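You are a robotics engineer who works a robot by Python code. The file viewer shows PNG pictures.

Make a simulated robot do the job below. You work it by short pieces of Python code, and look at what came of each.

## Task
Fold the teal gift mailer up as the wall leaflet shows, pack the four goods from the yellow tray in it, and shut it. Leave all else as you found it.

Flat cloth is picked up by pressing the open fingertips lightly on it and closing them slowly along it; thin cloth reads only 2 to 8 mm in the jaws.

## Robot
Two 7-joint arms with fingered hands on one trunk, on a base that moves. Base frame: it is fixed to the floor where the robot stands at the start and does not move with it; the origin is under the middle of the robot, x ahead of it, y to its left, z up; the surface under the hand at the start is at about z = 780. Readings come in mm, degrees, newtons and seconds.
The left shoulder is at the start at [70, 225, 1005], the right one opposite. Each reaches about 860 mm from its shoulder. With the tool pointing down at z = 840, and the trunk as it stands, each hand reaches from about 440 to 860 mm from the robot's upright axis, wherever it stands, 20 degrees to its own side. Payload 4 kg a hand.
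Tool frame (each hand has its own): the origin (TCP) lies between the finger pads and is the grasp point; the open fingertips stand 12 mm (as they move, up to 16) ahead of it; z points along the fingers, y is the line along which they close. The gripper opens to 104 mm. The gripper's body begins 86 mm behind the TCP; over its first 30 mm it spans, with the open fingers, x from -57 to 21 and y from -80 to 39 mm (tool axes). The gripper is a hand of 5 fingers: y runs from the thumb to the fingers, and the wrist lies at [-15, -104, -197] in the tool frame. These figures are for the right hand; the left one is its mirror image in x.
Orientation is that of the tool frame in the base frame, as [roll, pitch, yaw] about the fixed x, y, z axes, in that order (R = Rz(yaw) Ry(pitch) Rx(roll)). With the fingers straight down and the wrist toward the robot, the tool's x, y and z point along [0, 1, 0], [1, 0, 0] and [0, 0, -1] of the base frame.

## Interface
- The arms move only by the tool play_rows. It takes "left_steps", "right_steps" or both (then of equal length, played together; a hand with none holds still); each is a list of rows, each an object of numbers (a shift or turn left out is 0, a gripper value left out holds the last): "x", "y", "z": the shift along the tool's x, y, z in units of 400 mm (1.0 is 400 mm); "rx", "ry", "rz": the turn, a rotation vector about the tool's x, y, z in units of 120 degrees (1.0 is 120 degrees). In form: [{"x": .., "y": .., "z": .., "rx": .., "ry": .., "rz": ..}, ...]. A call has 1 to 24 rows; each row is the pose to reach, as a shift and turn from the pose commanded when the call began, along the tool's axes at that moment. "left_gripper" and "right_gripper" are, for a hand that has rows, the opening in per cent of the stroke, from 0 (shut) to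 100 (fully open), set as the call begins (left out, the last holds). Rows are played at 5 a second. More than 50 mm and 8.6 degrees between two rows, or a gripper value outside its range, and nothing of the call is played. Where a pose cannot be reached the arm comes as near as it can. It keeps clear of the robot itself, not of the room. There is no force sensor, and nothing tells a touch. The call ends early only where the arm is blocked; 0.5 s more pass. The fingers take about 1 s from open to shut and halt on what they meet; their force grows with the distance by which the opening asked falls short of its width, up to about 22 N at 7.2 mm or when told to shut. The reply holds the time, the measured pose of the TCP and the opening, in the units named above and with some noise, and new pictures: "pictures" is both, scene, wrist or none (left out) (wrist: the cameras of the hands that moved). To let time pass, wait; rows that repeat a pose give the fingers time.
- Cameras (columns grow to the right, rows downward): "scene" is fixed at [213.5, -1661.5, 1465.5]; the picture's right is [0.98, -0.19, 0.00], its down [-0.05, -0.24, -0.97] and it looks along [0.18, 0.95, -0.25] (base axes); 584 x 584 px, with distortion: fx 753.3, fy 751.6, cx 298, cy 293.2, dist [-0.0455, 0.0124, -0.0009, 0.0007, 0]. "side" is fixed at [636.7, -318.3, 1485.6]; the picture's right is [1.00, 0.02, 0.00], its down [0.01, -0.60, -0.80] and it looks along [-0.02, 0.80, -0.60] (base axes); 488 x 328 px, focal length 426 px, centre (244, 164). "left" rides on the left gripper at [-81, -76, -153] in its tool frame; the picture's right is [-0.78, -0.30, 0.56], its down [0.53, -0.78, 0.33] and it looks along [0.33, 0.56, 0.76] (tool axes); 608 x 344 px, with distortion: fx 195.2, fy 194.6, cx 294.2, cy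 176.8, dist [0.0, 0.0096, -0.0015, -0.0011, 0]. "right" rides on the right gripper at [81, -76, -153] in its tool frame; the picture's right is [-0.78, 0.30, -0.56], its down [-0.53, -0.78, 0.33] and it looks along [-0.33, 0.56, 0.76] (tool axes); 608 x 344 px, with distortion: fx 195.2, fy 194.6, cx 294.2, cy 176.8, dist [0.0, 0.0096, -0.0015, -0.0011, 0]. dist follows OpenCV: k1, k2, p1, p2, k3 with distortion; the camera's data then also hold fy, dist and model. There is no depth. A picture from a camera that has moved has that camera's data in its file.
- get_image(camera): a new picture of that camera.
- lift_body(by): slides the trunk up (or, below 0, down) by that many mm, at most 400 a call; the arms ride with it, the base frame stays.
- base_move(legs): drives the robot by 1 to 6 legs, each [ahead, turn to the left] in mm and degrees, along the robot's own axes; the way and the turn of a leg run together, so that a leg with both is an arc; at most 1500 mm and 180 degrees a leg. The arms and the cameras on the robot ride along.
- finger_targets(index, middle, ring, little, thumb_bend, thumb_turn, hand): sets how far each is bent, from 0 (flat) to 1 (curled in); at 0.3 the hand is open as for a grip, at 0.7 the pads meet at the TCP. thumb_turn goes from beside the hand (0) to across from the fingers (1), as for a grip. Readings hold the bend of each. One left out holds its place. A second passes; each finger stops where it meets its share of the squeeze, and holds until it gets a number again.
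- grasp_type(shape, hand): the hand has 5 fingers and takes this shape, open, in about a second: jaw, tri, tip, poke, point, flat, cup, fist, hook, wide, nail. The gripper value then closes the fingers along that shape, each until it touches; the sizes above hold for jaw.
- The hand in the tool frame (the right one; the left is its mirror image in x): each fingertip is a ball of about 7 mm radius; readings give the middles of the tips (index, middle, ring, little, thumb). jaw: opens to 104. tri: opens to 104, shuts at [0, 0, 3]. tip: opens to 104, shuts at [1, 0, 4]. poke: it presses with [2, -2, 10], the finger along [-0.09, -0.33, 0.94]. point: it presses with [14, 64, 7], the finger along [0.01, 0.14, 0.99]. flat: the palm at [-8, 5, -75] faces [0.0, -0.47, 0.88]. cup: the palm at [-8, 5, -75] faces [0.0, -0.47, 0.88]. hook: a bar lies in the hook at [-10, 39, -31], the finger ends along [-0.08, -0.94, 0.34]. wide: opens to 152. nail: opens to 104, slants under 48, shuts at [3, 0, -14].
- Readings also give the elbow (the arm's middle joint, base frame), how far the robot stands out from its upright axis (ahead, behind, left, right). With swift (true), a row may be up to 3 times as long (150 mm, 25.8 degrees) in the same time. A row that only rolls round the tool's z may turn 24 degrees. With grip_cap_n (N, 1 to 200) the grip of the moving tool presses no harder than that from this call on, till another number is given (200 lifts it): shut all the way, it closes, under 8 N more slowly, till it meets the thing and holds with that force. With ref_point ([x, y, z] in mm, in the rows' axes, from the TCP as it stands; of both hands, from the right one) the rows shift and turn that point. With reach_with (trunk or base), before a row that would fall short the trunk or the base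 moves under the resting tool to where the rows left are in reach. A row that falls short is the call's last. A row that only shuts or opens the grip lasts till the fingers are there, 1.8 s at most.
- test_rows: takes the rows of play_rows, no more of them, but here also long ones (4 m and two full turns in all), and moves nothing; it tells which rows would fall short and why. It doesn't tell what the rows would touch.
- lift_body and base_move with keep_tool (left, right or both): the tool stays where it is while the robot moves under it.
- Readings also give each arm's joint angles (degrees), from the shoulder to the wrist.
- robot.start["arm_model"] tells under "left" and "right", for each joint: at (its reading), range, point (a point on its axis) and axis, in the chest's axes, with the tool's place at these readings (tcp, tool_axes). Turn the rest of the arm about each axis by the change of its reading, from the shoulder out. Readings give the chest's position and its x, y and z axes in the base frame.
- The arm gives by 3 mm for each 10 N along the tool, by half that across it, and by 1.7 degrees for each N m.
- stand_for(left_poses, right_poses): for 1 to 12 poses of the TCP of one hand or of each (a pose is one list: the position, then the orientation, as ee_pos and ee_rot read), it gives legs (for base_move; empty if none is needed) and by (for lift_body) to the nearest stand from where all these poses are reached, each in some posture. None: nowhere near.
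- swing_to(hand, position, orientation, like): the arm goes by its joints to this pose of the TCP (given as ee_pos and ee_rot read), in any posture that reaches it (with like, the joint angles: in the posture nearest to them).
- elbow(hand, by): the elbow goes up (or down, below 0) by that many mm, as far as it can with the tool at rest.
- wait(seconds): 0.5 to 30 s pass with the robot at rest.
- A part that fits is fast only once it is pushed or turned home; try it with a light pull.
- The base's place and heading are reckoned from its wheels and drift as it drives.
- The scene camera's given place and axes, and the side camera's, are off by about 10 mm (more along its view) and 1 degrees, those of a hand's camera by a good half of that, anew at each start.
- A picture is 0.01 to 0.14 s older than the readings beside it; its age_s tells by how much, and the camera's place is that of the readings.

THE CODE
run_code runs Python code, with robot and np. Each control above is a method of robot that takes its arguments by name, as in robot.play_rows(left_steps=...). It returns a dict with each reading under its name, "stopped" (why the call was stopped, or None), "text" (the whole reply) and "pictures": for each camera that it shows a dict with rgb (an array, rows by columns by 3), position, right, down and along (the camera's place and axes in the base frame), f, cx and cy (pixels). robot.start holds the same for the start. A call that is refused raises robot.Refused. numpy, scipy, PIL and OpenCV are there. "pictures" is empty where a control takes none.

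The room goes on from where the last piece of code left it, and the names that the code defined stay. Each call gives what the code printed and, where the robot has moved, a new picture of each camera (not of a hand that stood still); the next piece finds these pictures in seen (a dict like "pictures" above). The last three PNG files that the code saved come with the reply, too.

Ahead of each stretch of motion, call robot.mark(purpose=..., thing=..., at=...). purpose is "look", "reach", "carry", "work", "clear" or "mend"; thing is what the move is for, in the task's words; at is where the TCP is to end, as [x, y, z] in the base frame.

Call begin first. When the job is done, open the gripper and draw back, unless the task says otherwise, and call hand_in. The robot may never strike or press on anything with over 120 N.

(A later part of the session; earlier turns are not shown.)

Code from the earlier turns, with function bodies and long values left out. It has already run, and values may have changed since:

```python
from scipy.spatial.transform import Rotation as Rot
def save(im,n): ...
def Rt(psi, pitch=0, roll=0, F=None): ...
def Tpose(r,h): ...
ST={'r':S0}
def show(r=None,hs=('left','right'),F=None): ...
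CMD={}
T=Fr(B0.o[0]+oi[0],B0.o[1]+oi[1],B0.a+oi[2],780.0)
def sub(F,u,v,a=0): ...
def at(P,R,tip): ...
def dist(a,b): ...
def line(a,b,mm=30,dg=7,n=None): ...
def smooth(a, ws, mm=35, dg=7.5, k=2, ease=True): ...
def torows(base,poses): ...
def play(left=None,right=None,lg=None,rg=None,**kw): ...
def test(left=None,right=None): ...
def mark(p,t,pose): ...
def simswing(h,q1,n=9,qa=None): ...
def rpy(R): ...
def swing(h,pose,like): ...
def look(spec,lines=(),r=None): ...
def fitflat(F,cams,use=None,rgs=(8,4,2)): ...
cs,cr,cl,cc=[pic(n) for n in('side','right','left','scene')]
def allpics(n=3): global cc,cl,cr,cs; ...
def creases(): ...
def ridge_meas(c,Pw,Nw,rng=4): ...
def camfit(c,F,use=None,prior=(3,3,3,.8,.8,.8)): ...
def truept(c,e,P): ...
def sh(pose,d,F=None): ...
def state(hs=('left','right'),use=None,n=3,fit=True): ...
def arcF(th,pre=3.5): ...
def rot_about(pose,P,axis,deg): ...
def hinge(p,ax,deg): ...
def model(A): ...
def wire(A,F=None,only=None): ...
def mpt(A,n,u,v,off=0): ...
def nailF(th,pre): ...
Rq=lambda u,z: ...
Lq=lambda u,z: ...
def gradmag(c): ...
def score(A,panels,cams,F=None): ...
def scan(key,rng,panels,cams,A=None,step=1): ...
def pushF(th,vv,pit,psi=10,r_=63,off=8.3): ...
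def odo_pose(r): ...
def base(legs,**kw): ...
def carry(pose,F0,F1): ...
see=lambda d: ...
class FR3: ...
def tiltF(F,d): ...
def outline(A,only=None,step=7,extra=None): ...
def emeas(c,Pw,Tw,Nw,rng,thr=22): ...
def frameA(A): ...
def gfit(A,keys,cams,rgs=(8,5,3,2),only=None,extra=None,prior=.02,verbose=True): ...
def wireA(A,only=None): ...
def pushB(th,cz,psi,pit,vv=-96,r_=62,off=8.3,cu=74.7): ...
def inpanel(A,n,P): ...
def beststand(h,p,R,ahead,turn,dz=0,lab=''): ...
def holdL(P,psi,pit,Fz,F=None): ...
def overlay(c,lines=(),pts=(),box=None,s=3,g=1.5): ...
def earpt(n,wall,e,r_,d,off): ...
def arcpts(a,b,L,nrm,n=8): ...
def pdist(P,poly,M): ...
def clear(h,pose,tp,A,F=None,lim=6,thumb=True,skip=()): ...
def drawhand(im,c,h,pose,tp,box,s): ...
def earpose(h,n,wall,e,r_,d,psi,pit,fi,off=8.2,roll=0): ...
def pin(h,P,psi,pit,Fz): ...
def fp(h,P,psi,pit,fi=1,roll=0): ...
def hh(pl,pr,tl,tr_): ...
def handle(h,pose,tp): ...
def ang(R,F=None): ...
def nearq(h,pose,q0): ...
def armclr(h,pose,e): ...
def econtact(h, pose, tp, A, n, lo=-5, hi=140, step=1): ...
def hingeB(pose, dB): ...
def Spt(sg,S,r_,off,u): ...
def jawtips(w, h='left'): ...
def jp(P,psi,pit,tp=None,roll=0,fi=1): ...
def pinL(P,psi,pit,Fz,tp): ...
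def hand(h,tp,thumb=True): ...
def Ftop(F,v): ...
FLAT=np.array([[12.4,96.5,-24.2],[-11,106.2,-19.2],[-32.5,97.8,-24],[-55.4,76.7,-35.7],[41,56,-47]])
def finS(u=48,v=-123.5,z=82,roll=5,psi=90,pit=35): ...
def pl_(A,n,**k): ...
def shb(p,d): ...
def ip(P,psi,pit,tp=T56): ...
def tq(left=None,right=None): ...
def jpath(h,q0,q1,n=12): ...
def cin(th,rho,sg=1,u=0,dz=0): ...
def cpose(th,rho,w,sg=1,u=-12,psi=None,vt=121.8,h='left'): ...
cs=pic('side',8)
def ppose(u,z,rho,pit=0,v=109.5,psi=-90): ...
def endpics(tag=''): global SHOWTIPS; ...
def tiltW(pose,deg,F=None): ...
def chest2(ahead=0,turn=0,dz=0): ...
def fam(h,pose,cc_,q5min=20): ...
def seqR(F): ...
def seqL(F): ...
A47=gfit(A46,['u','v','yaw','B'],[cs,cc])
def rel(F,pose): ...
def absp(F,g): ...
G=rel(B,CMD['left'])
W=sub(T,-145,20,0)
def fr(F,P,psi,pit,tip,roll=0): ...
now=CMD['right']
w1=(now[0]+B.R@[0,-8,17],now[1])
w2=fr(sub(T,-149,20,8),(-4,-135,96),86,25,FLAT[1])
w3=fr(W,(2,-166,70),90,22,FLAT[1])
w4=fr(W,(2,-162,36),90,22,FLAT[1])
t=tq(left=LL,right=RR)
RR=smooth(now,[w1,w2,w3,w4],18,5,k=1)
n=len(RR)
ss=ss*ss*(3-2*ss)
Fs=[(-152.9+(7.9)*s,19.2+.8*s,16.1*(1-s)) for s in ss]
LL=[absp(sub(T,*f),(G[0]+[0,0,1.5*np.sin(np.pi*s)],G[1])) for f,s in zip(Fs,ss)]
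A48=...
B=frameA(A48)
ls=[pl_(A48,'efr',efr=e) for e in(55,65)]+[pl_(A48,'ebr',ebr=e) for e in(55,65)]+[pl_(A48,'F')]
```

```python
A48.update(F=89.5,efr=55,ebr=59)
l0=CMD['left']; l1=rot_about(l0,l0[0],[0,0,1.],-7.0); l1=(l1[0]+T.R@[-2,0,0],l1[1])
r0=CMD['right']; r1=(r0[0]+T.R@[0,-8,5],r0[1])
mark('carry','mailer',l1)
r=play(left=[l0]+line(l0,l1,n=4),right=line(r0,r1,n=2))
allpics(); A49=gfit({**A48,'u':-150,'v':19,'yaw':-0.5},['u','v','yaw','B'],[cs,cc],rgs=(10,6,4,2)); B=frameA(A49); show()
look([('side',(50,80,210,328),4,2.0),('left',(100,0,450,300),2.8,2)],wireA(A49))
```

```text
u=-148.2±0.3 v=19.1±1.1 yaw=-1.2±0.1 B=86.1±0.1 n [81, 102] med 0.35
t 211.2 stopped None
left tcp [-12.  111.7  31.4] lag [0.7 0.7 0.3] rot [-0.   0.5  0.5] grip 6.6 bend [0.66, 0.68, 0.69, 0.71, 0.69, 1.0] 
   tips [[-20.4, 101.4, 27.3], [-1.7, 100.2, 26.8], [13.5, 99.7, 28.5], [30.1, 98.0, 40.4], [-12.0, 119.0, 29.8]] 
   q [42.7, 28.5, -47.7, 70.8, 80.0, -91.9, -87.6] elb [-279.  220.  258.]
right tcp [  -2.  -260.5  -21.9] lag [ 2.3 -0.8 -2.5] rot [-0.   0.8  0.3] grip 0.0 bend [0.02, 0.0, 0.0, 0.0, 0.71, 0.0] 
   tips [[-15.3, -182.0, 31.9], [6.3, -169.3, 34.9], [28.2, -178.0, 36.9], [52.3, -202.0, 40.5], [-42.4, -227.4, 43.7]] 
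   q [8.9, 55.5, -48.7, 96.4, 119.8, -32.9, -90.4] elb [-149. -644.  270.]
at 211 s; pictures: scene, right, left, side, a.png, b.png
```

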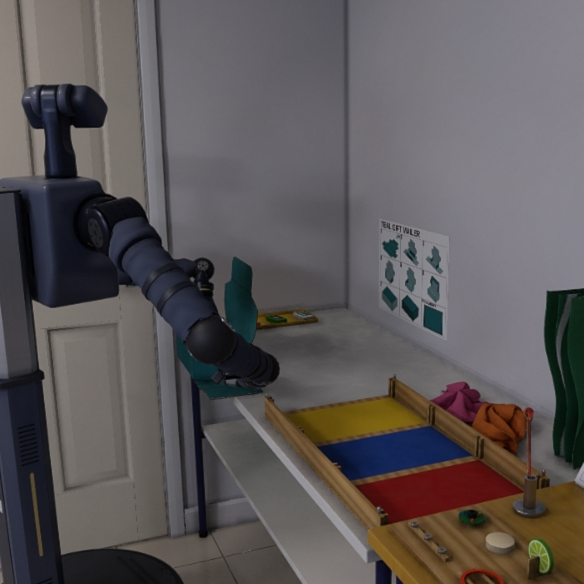

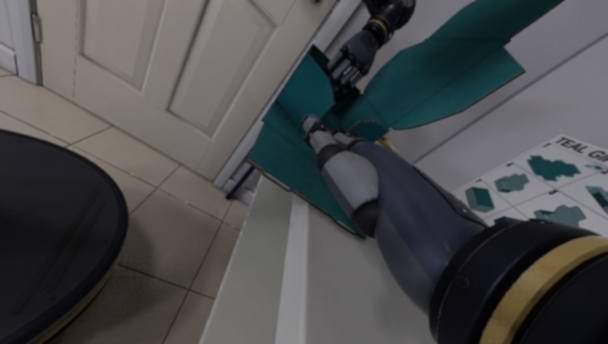

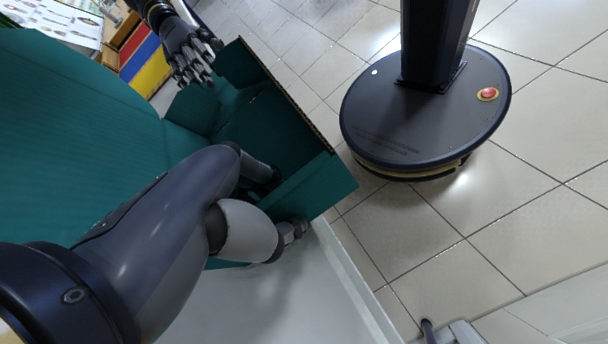

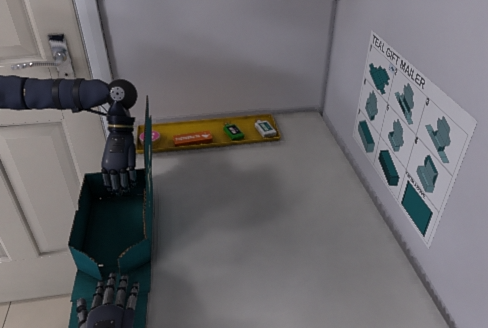

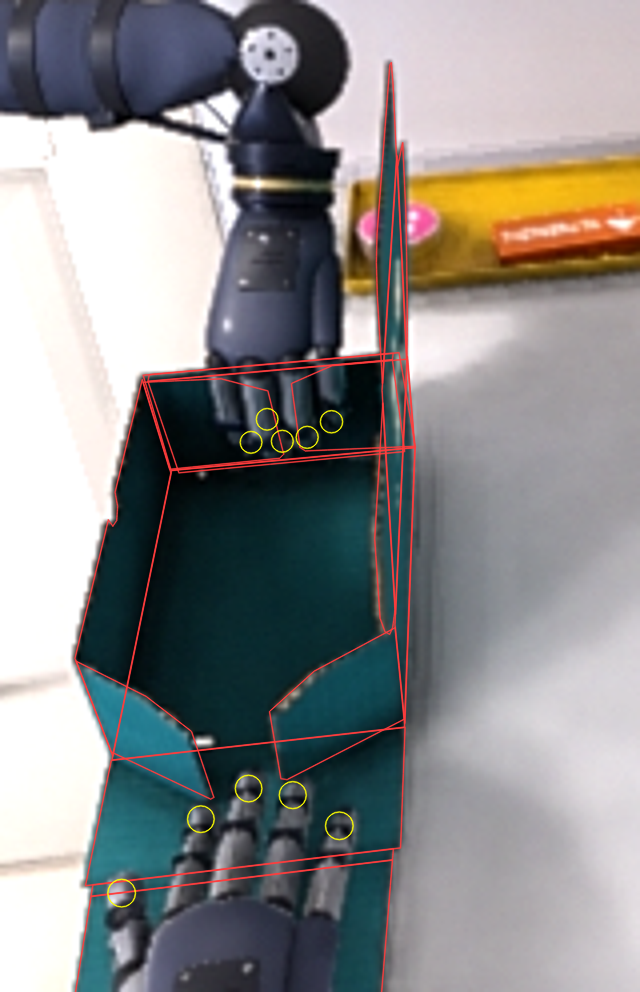

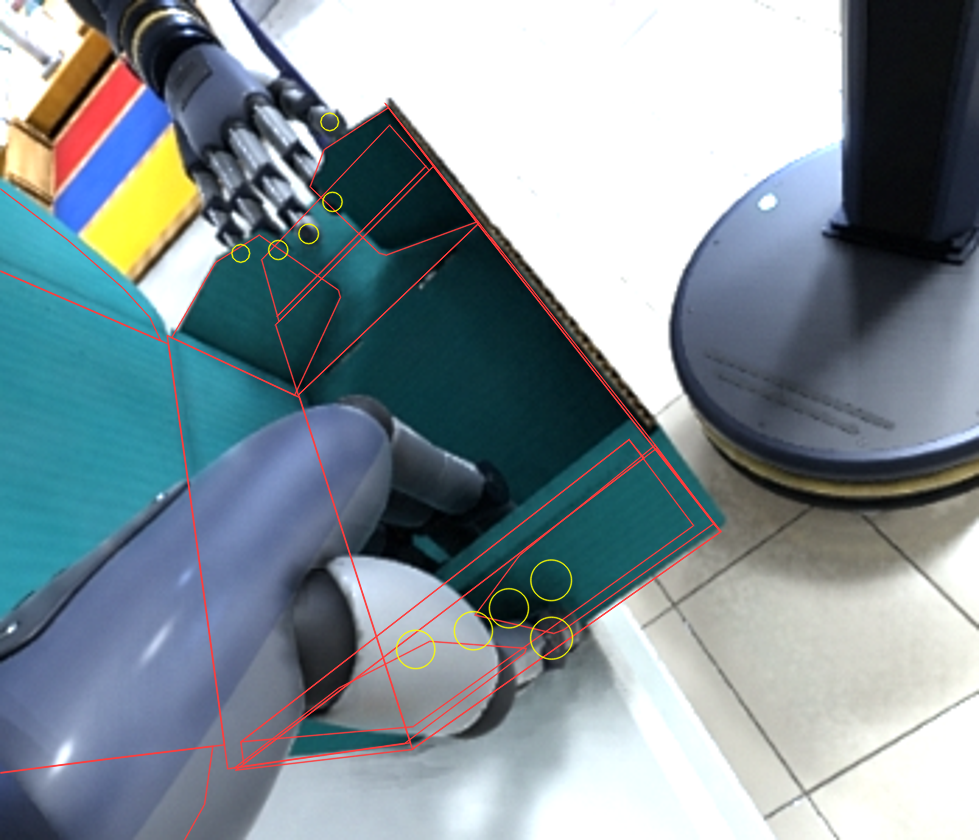

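```python
show()
```

```text
t 211.2 stopped None
left tcp [-12.  111.7  31.4] lag [0.7 0.7 0.3] rot [-0.   0.5  0.5] grip 6.6 bend [0.66, 0.68, 0.69, 0.71, 0.69, 1.0] 
   tips [[-20.4, 101.4, 27.3], [-1.7, 100.2, 26.8], [13.5, 99.7, 28.5], [30.1, 98.0, 40.4], [-12.0, 119.0, 29.8]] 
   q [42.7, 28.5, -47.7, 70.8, 80.0, -91.9, -87.6] elb [-279.  220.  258.]
right tcp [  -2.  -260.5  -21.9] lag [ 2.3 -0.8 -2.5] rot [-0.   0.8  0.3] grip 0.0 bend [0.02, 0.0, 0.0, 0.0, 0.71, 0.0] 
   tips [[-15.3, -182.0, 31.9], [6.3, -169.3, 34.9], [28.2, -178.0, 36.9], [52.3, -202.0, 40.5], [-42.4, -227.4, 43.7]] 
   q [8.9, 55.5, -48.7, 96.4, 119.8, -32.9, -90.4] elb [-149. -644.  270.]
at 211 s; pictures: none, as the robot has not moved
```

```python
allpics()
from PIL import Image
save(overlay(cs,[],[],(0,0,488,328),2.5,2.0),'a.png')
save(overlay(cr,[],[],(0,0,608,344),2,1.5),'b.png')
save(overlay(cc,[],[],(0,0,584,584),2,1.2),'c.png')
```

```text
at 211 s; pictures: a.png, b.png, c.png
```

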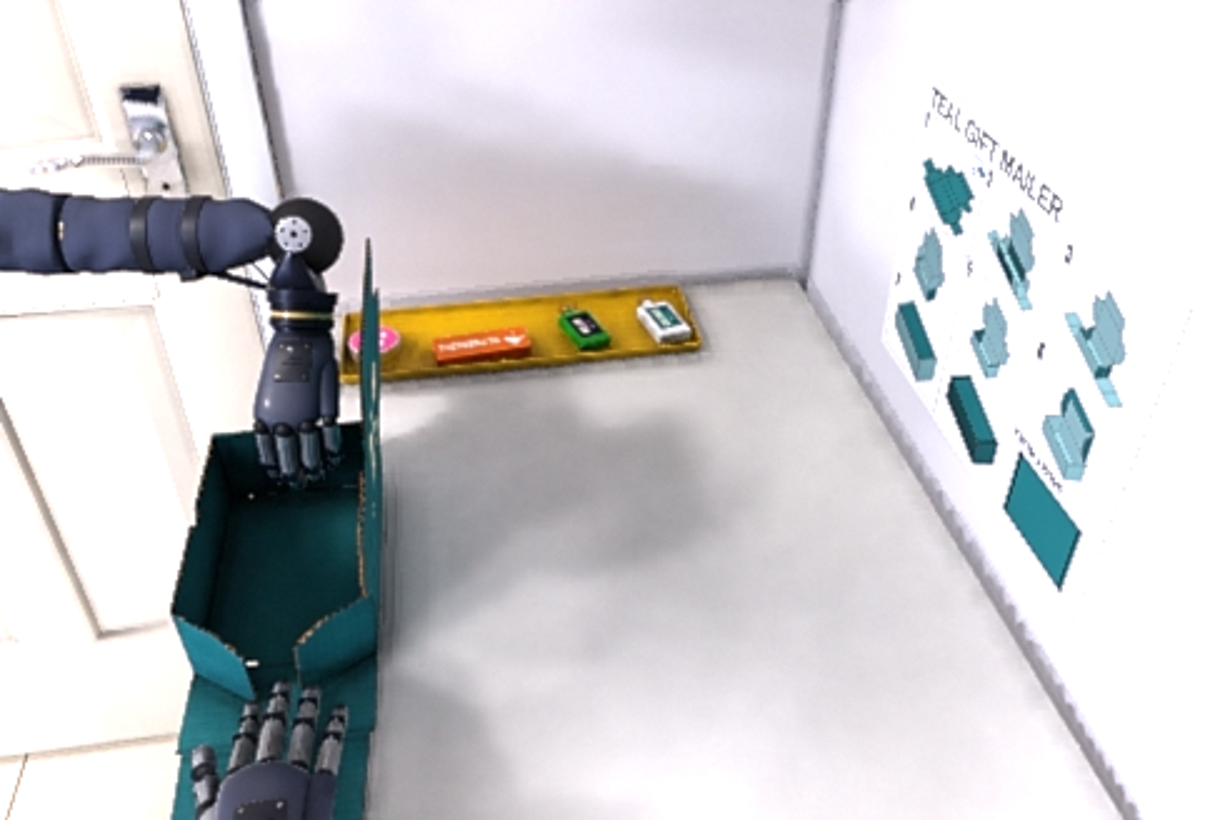

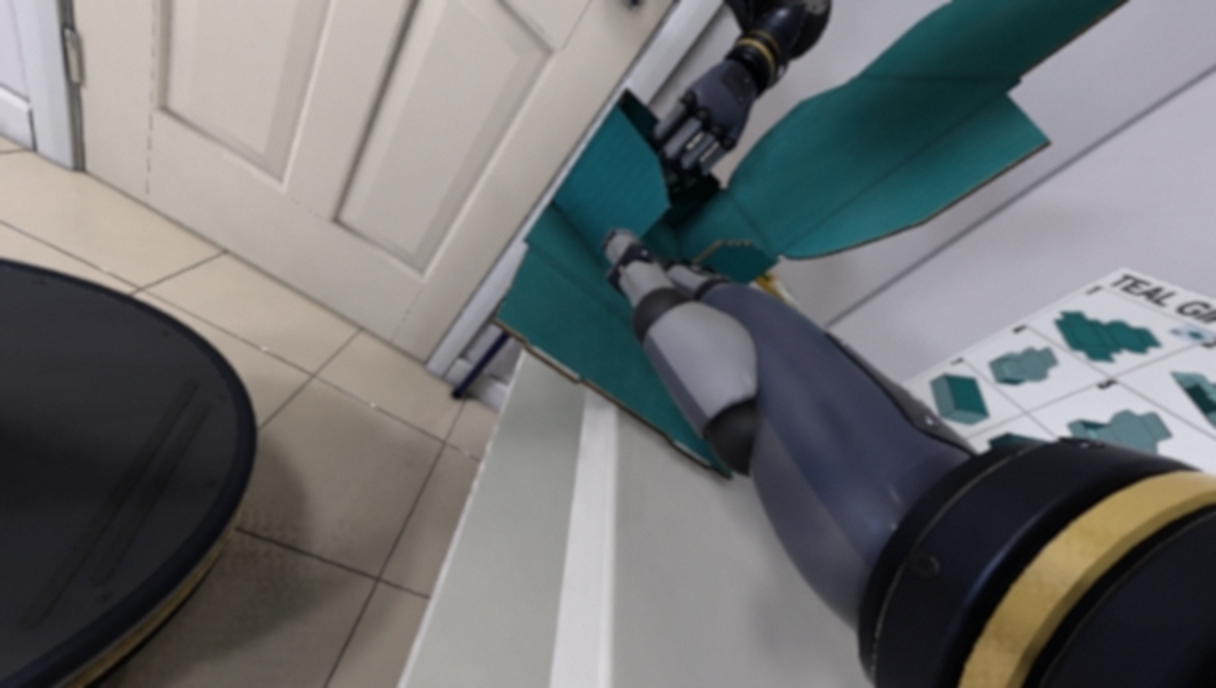

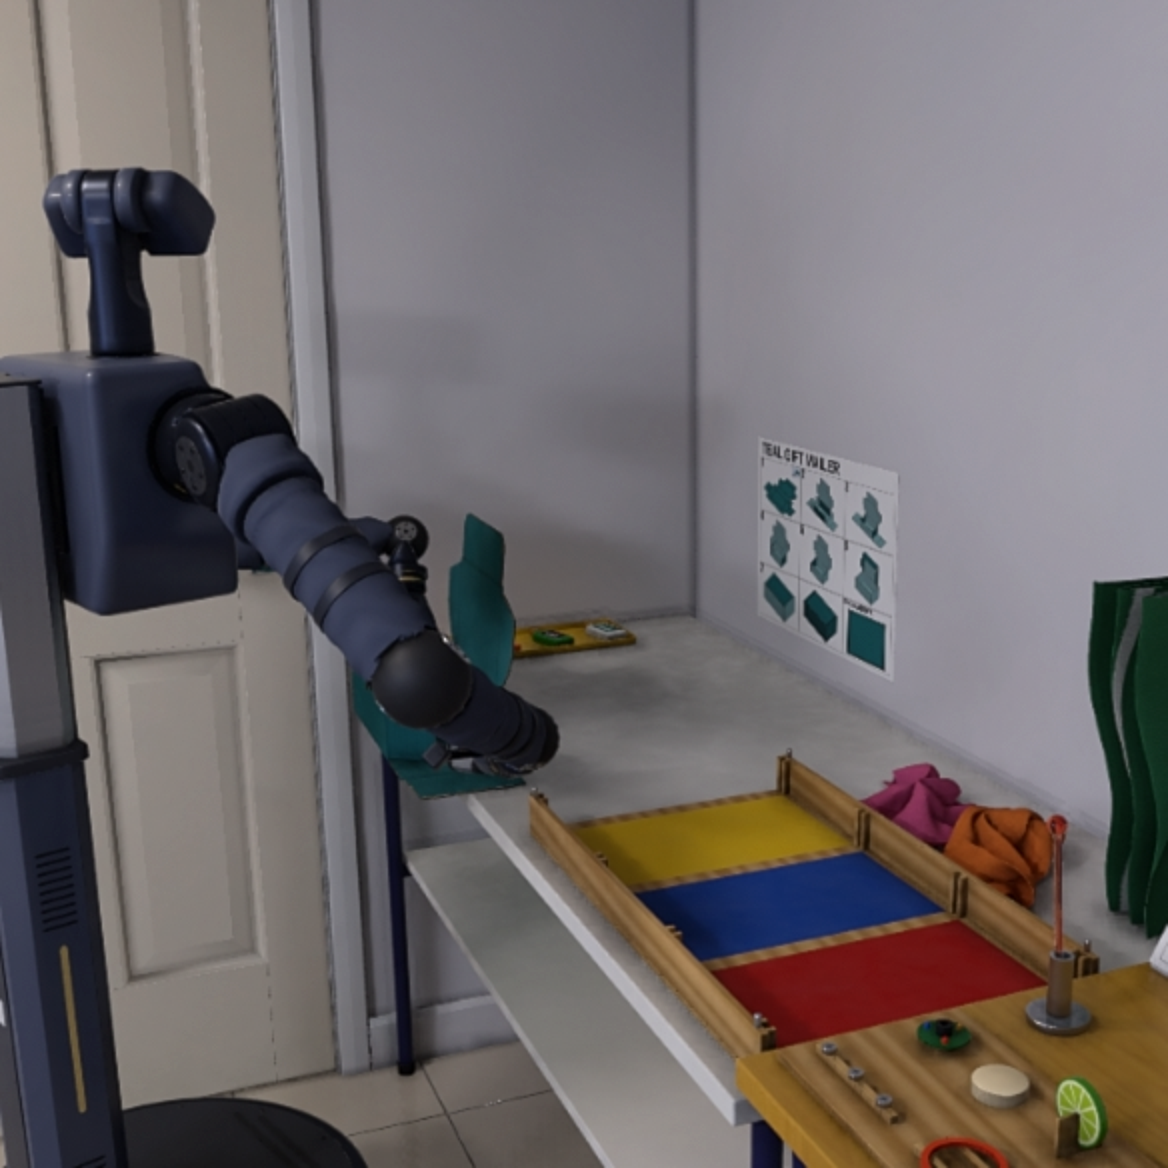

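```python
def tF(deg,F=None):
    F=F or B; Q=Rot.from_rotvec(np.radians(deg)*F.R[:,0]).as_matrix(); c=F.w([0,-113,0]); return FR3(Q@F.R,Q@(F.o-c)+c)
L0=CMD['left']; q=np.array(ST['r']['left_joint angles'])
for d in (10,20,30,40,50,60,70,80,90):
    p=tiltW(L0,d,B); s=nearq('left',p,q)
    if s: q=s[1]; print(d,'mg',round(s[0]),q.round(),'elb',T.l(s[2]).round(),'tcp',T.l(p[0]).round(),'wrist',T.l(p[0]+p[1]@[15,-104,-197]).round())
    else: print(d,'none')
for d in (40,55,70): print(d,tq(left=[tiltW(L0,x,B) for x in np.linspace(3,d,20)]))
print(robot.start['arm_model']['left'].keys() if hasattr(robot.start['arm_model']['left'],'keys') else '')
print(np.array(FLAT))
```

```text
10 mg 21 [ 47.  30. -54.  82.  76. -94. -75.] elb [-416.  257.  274.] tcp [-159.  122.   70.] wrist [-118.  167.  284.]
20 mg 13 [  49.   26.  -54.   89.   67. -102.  -65.] elb [-397.  244.  276.] tcp [-159.  106.  106.] wrist [-120.  114.  325.]
30 mg 3 [  51.   20.  -54.   93.   59. -112.  -57.] elb [-372.  217.  276.] tcp [-159.   85.  139.] wrist [-121.   54.  357.]
40 mg 5 [  65.   19.  -73.   93.   67. -110.  -44.] elb [-330.  217.  337.] tcp [-160.   58.  168.] wrist [-122.  -10.  377.]
50 mg 0 [  71.   10.  -81.   91.   68. -115.  -35.] elb [-297.  180.  363.] tcp [-161.   26.  192.] wrist [-124.  -77.  386.]
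60 mg 2 [  82.    1.  -95.   85.   77. -113.  -27.] elb [-265.  131.  416.] tcp [-161.   -9.  210.] wrist [-125. -144.  383.]
70 mg 3 [  89.  -12. -106.   77.   85. -112.  -24.] elb [-250.   63.  452.] tcp [-162.  -46.  221.] wrist [-126. -210.  369.]
80 none
90 none
40 every row is in reach
55 every row is in reach
70 every row is in reach
dict_keys(['at', 'range', 'point', 'axis', 'slides', 'tcp', 'tool_axes'])
[[ 12.4  96.5 -24.2]
 [-11.  106.2 -19.2]
 [-32.5  97.8 -24. ]
 [-55.4  76.7 -35.7]
 [ 41.   56.  -47. ]]
at 211 s; pictures: scene, side
```

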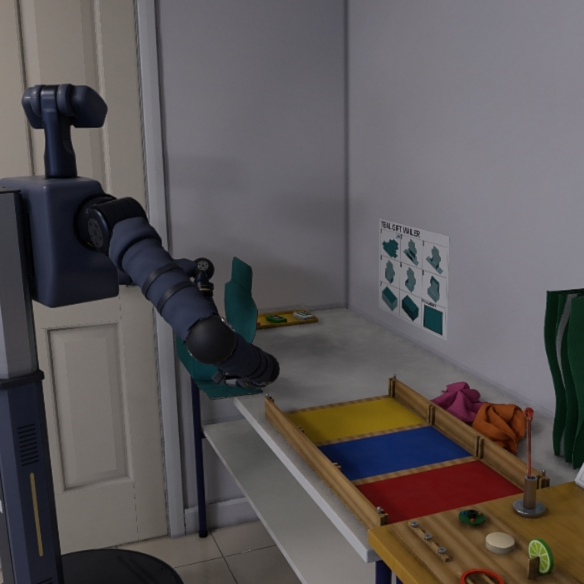

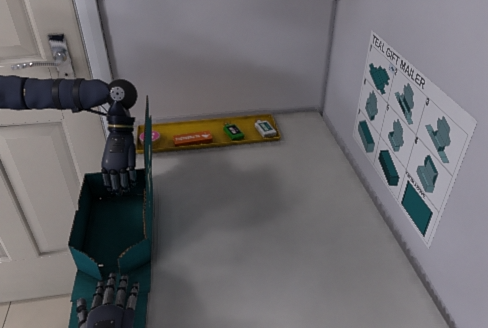

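```python
FL=np.array(FLAT); lagR=np.array([2.0,-1,-2.5])
midIR=(FL[0]+FL[2])/2
def RP(P,pit=22,psi=91): return fr(B,P,psi,pit,midIR)     # actual pose: midpoint of index & ring tips at P
def tl(P,d):
    return B.l(tF(d).w(P))
r0=Tpose(ST['r'],'right'); print(B.l(r0[1]@midIR+r0[0]),ang(r0[1]))
W1=[RP([0,-156,38]),RP([0,-139,55]),RP([0,-113,59])]
for p in W1:
    print(B.l(FL@p[1].T+p[0]).round(0).tolist())
    print('  ef',econtact('right',p,FL,A49,'efr',40,130),' eb',econtact('right',p,FL,A49,'ebr',40,130))
    print('  ',clear('right',p,FL,{**A49,'efr':100,'ebr':100},lim=14,skip=('efr','ebr')))
for d in (10,20,30,40,45):
    p=RP(tl([0,-113,59+d*.1],d),22+d*.1); F=tF(d)
    print(d,F.l(FL@p[1].T+p[0]).round(0).tolist(),clear('right',p,FL,{**A49,'efr':100,'ebr':100,'Sr':d},F=F,lim=16))
```

```text
[   6.71964113 -179.16249527   36.69211597] [91.2 22.   0.9]
[[-22.0, -157.0, 38.0], [1.0, -146.0, 37.0], [22.0, -155.0, 38.0], [46.0, -179.0, 41.0], [-50.0, -204.0, 44.0]]
Traceback (most recent call last):
  File "code119", line 3, in econtact
    P,R,N=hand(h,tp); Q=B.l(P@pose[1].T+pose[0]); last=None
          ~~~~^^^^^^
  File "code133", line 4, in hand
    P,R,N=_hand0(h,tp,thumb)
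          ~~~~~~^^^^^^^^^^^^
  File "code102", line 7, in hand
    q=arcpts(MCP[i],tp[i],FL[i],dors); P+=list(q); R+=list(np.linspace(11,7,len(q))); N+=[nm+str(k) for k in range(len(q))]
  File "code100", line 4, in arcpts
    hgt=np.sqrt(max(3*c*(L-c)/8,4)); s=np.linspace(0,1,n+1)
                ~~~^^^^^^^^^^^^^^^
ValueError: The truth value of an array with more than one element is ambiguous. Use a.any() or a.all()
at 211 s; pictures: none, as the robot has not moved
```

```python
import linecache
src={k:''.join(v[2]) for k,v in linecache.cache.items() if k.startswith('code') and len(v)>2}
FL=[91.5,99.5,92.5,79.]; FLt=np.array(FLAT)
for p in W1:
    print(B.l(FLt@p[1].T+p[0]).round(0).tolist())
    print('  ef',econtact('right',p,FLt,A49,'efr',40,130),' eb',econtact('right',p,FLt,A49,'ebr',40,130))
    print('  ',clear('right',p,FLt,{**A49,'efr':100,'ebr':100},lim=14,skip=('efr','ebr')))
for d in (10,20,30,40,45):
    p=RP(tl([0,-113,59+d*.1],d),22+d*.1); F=tF(d)
    print(d,F.l(FLt@p[1].T+p[0]).round(0).tolist(),clear('right',p,FLt,{**A49,'efr':100,'ebr':100,'Sr':d},F=F,lim=16))
```

```text
[[-22.0, -157.0, 38.0], [1.0, -146.0, 37.0], [22.0, -155.0, 38.0], [46.0, -179.0, 41.0], [-50.0, -204.0, 44.0]]
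  ef (np.int64(55), 'i8', array([-111., -180.,   -7.]))  eb (np.int64(58), 'r8', array([ 108., -180.,   -8.]))
   []
[[-22.0, -140.0, 55.0], [1.0, -129.0, 54.0], [22.0, -138.0, 55.0], [46.0, -162.0, 58.0], [-50.0, -187.0, 61.0]]
  ef (np.int64(69), 'i8', array([-128., -170.,   -8.]))  eb (np.int64(71), 'r8', array([ 125., -172.,   -7.]))
   []
[[-22.0, -114.0, 59.0], [1.0, -103.0, 58.0], [22.0, -112.0, 59.0], [46.0, -136.0, 62.0], [-50.0, -161.0, 65.0]]
  ef (np.int64(100), 'm8', array([-131., -186.,   -5.]))  eb (np.int64(97), 'r8', array([ 129., -166.,   -7.]))
   []
10 [[-22.0, -114.0, 60.0], [1.0, -103.0, 57.0], [22.0, -112.0, 60.0], [46.0, -135.0, 67.0], [-50.0, -159.0, 73.0]] ['efr:m8 1', 'ebr:m8 3']
20 [[-22.0, -114.0, 61.0], [1.0, -104.0, 57.0], [22.0, -112.0, 61.0], [46.0, -133.0, 71.0], [-50.0, -156.0, 81.0]] ['efr:m8 1', 'ebr:m8 3']
30 [[-22.0, -114.0, 62.0], [1.0, -104.0, 56.0], [22.0, -112.0, 62.0], [46.0, -132.0, 75.0], [-50.0, -153.0, 89.0]] ['efr:m8 2', 'ebr:m8 3']
40 [[-22.0, -114.0, 64.0], [1.0, -105.0, 56.0], [22.0, -112.0, 62.0], [46.0, -129.0, 79.0], [-50.0, -148.0, 96.0]] ['efr:m8 2', 'ebr:r8 4']
45 [[-22.0, -114.0, 64.0], [1.0, -106.0, 56.0], [22.0, -112.0, 63.0], [46.0, -128.0, 80.0], [-50.0, -145.0, 99.0]] ['efr:m8 3', 'ebr:r8 4']
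at 211 s; pictures: none, as the robot has not moved
```

```python
cm=lambda p:sh(p,-lagR)
W1=[cm(RP([0,-156,38])),cm(RP([0,-139,55])),cm(RP([0,-114,59]))]
mark('work','right ears of the mailer: fold them in',W1[-1])
rs=smooth(CMD['right'],W1,mm=14,k=1)
print(len(rs)); play(right=rs); show()
allpics()
look([('side',(60,150,180,328),6,2.5),('left',(150,60,450,300),3.5,2.2),('right',(220,30,420,200),5,2)],[])
```

```text
7
t 213.1 stopped None
left tcp [-12.3 112.2  31.9] lag [0.4 1.2 0.8] rot [-0.1  0.5  0.4] grip 5.4 bend [0.66, 0.67, 0.69, 0.71, 0.69, 1.0] 
   tips [[-20.8, 101.8, 27.8], [-3.5, 100.4, 26.6], [13.1, 100.2, 29.0], [29.7, 98.4, 40.9], [-12.7, 119.9, 30.9]] 
   q [42.7, 28.6, -47.6, 71.0, 80.0, -91.9, -87.5] elb [-281.  224.  261.]
right tcp [  -9.1 -195.8   -2. ] lag [ 1.5 -1.6 -4.8] rot [-0.1  0.8  0. ] grip 0.0 bend [0.01, 0.0, 0.0, 0.0, 0.71, 0.0] 
   tips [[-21.3, -116.9, 53.9], [-0.1, -104.6, 54.6], [21.8, -113.5, 56.6], [45.6, -137.7, 60.3], [-49.2, -162.3, 63.5]] 
   q [19.1, 52.1, -59.4, 101.0, 106.1, -25.5, -71.7] elb [-120. -618.  262.]
at 213 s; pictures: scene, right, side, a.png, b.png, c.png
```

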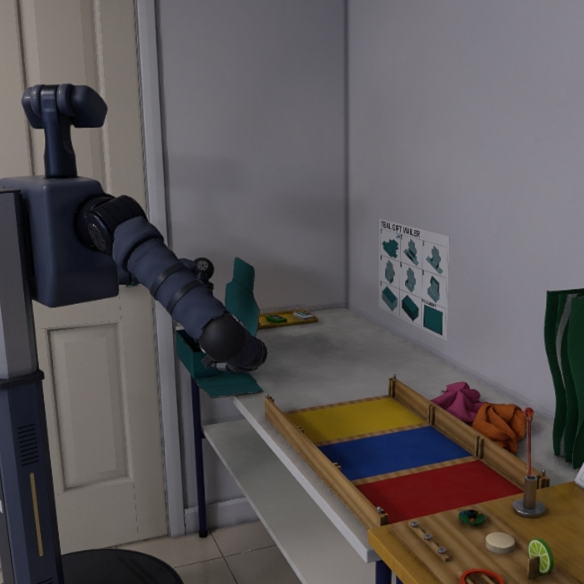

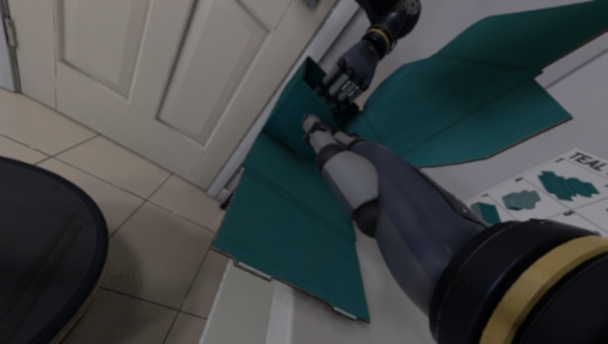

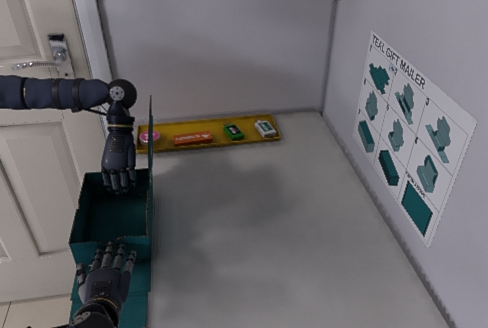

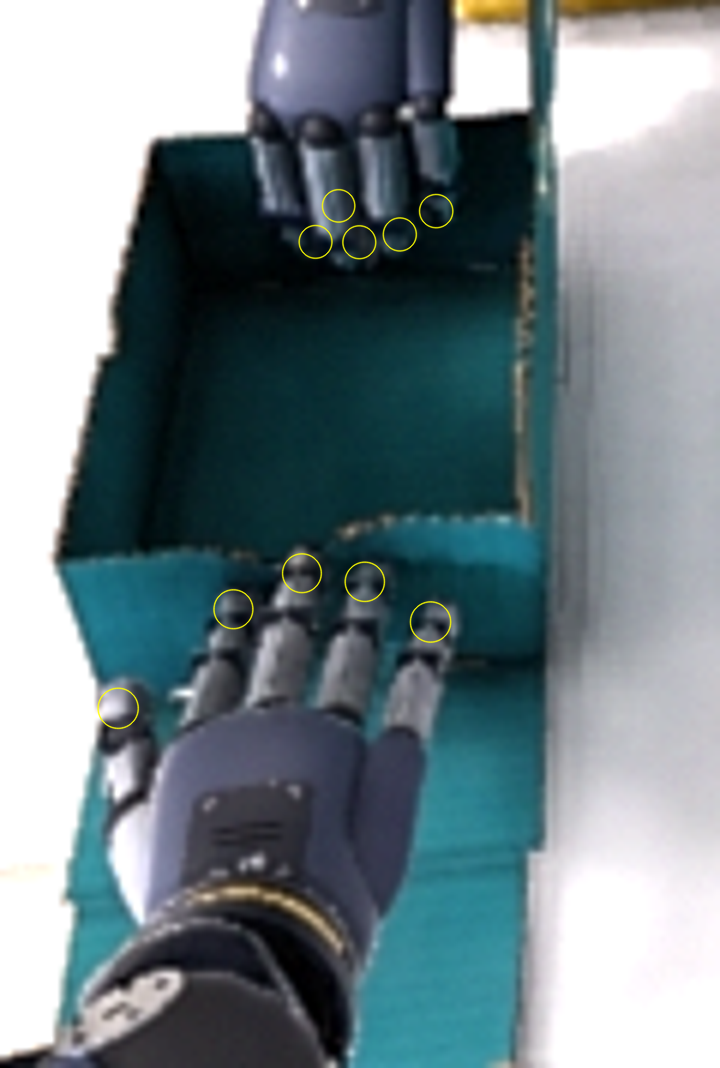

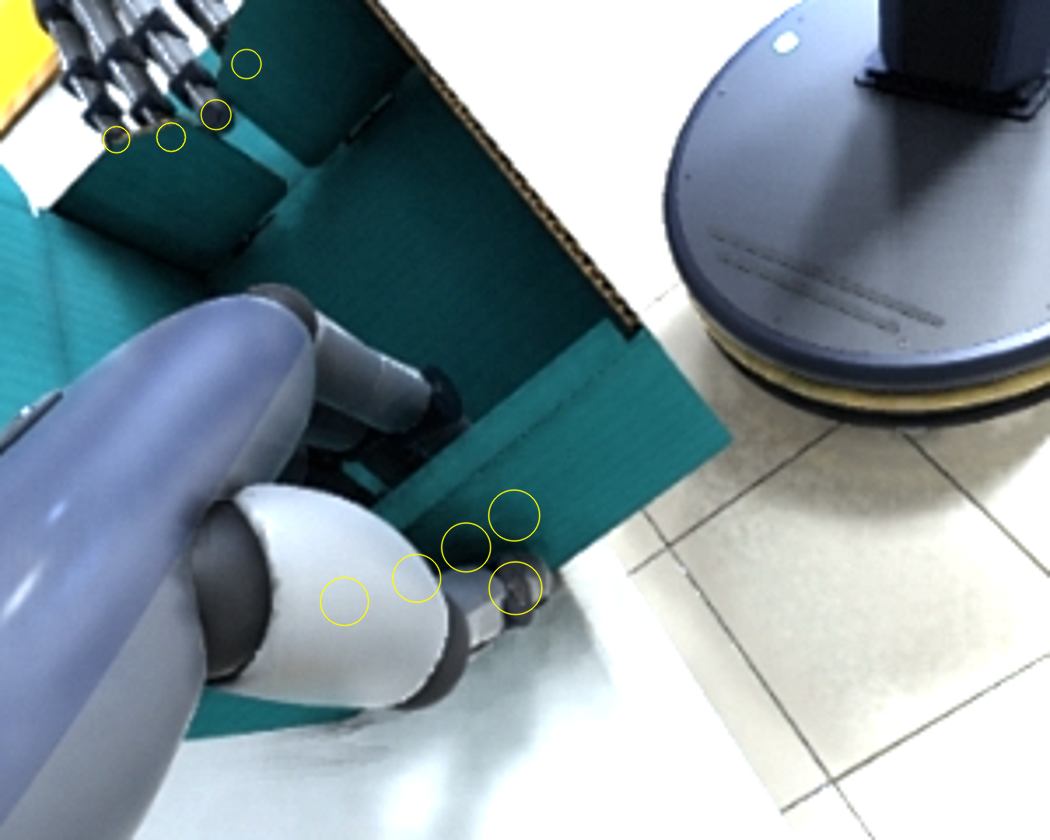

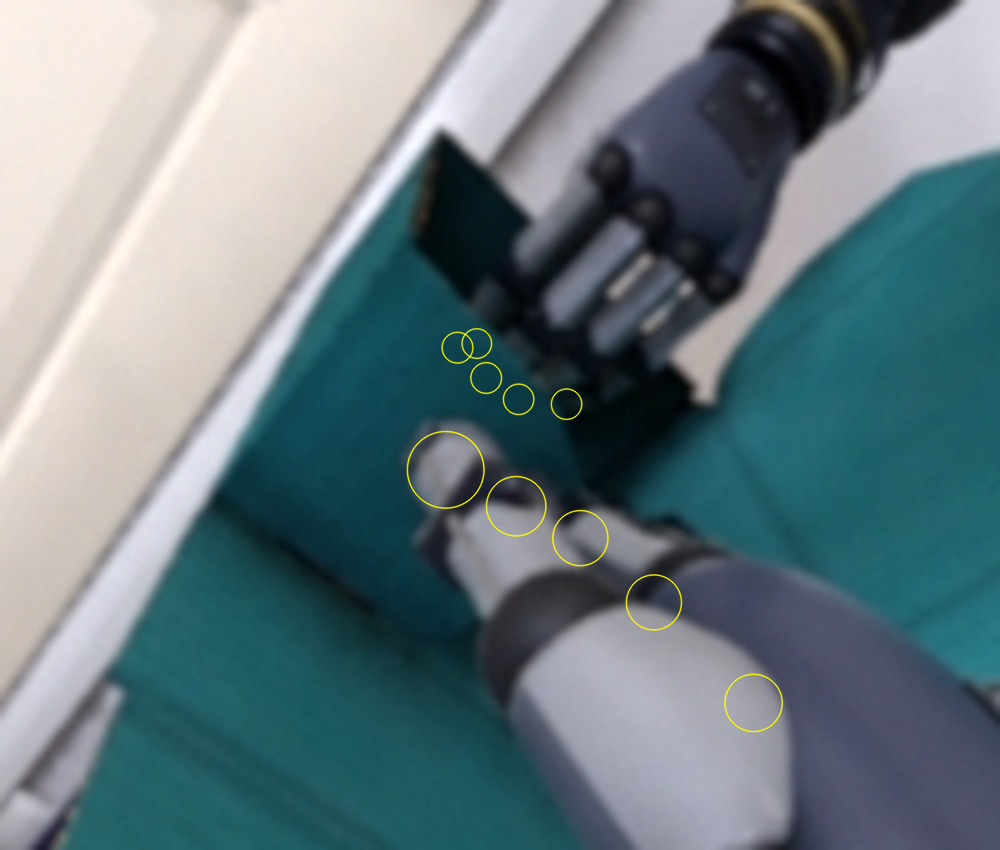

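```python
A50={**A49,'efr':91,'ebr':95}
A50=gfit(A50,['u','v','yaw','B'],[cs,cc],rgs=(4,3,2))
SHOWTIPS=False
look([('side',(60,150,180,328),6,2.5),('left',(150,60,450,300),3.5,2.2),('right',(200,30,440,340),3.4,2)],wireA(A50))
SHOWTIPS=True
```

```text
u=-148.0±0.3 v=19.1±1.3 yaw=-0.9±0.1 B=84.8±0.1 n [66, 110] med 0.28
at 213 s; pictures: a.png, b.png, c.png
```

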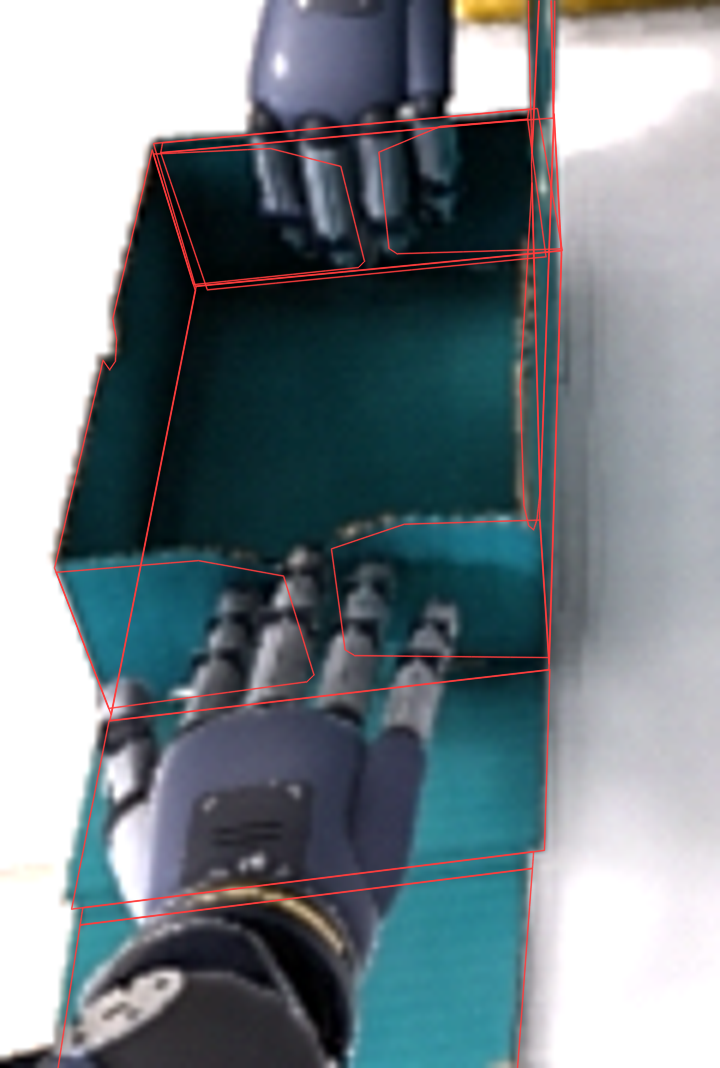

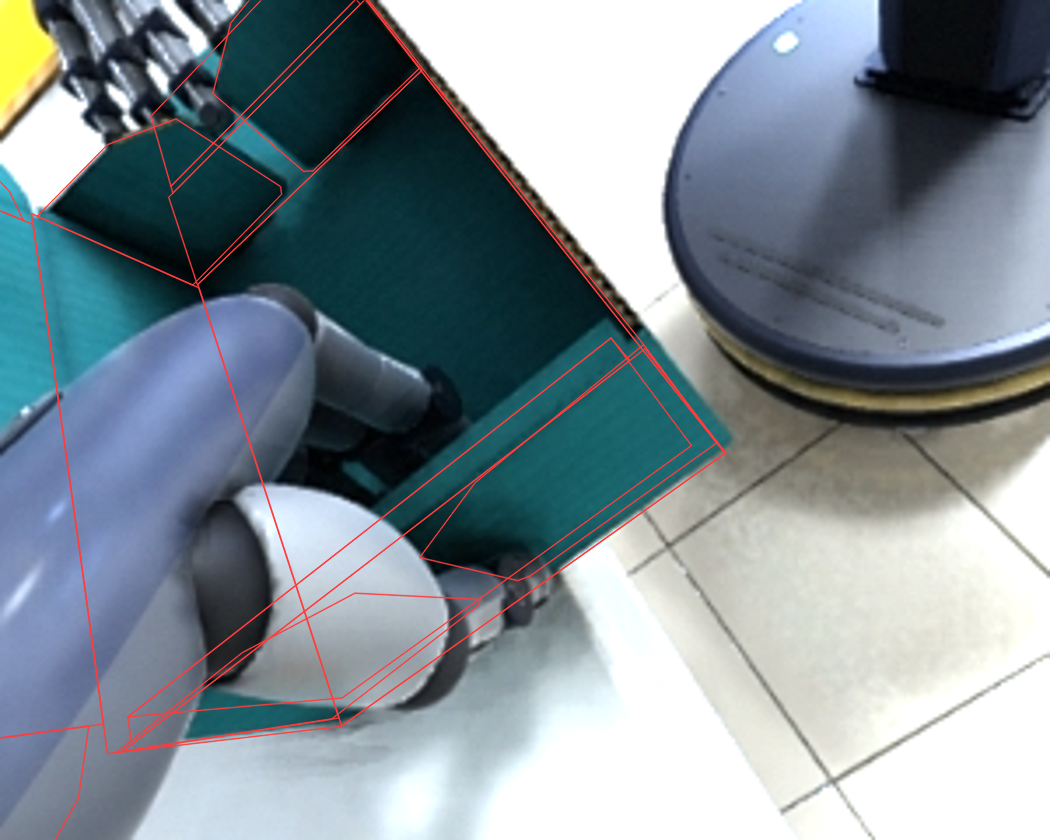

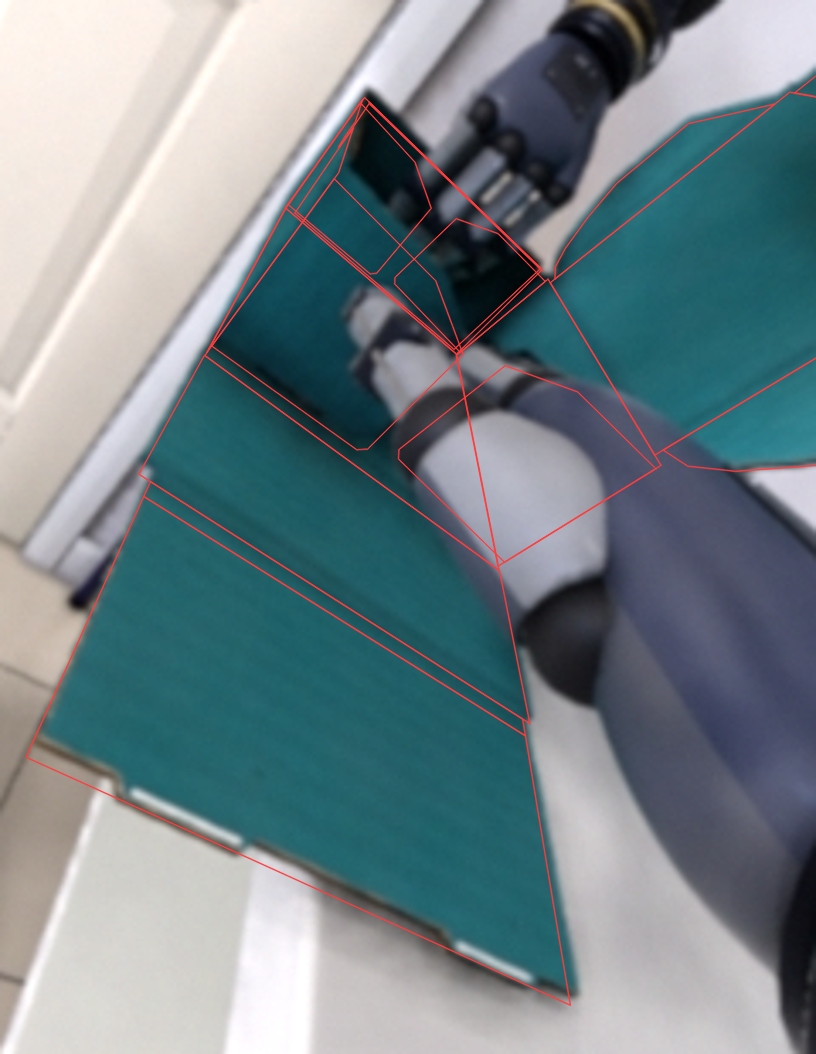

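```python
lagR=np.array([1.5,-1.6,-4.8])
L0=CMD['left']; PIN=B.w([-12,111.7,29])
def LTilt(d,over=None):
    o=min(6,d*.4) if over is None else over
    return tiltW(rot_about(L0,PIN,B.R[:,0],o),d,B)
def RTilt(d): return cm(RP(tl([0,-114+min(d,10)*.25,56+d*.12],d),22+d*.1))
ds=[2,6,11,16,21,25]
mark('work','right side wall of the mailer: fold it up against the table',LTilt(25))
play(left=[LTilt(d) for d in ds],right=[RTilt(d) for d in ds]); show(F=tF(25))
allpics()
def wireT(A,d,F=None): return wire(A,tF(d,F),None)
SHOWTIPS=False
look([('side',(60,120,200,328),5,2.5),('scene',(150,240,300,410),6,2.2),('right',(200,0,520,340),3,2)],wireT({**A50,'Sr':25},25))
```

```text
t 215.0 stopped None
left tcp [-11.8 112.   31. ] lag [0.9 1.2 0. ] rot [-0.3  0.2  0.4] grip 4.8 bend [0.67, 0.68, 0.7, 0.71, 0.69, 1.0] 
   tips [[-19.7, 103.2, 25.7], [-2.5, 101.6, 25.4], [15.0, 100.2, 28.3], [30.2, 97.3, 38.8], [-11.5, 121.5, 30.1]] 
   q [56.7, 25.2, -65.2, 91.1, 65.2, -103.4, -55.1] elb [-227.  314.  139.]
right tcp [  -9.3 -206.4   37.4] lag [ 0.9 -0.9 -2.1] rot [-0.2  0.6  0. ] grip 0.0 bend [0.0, 0.0, 0.0, 0.0, 0.71, 0.0] 
   tips [[-21.7, -112.2, 59.3], [-0.8, -100.4, 54.6], [22.3, -108.6, 58.8], [45.0, -128.6, 72.7], [-49.8, -150.4, 84.9]] 
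   q [12.8, 52.7, -52.8, 99.5, 115.0, -28.4, -83.6] elb [-135. -471.  456.]
at 215 s; pictures: scene, right, left, side, a.png, b.png, c.png
```

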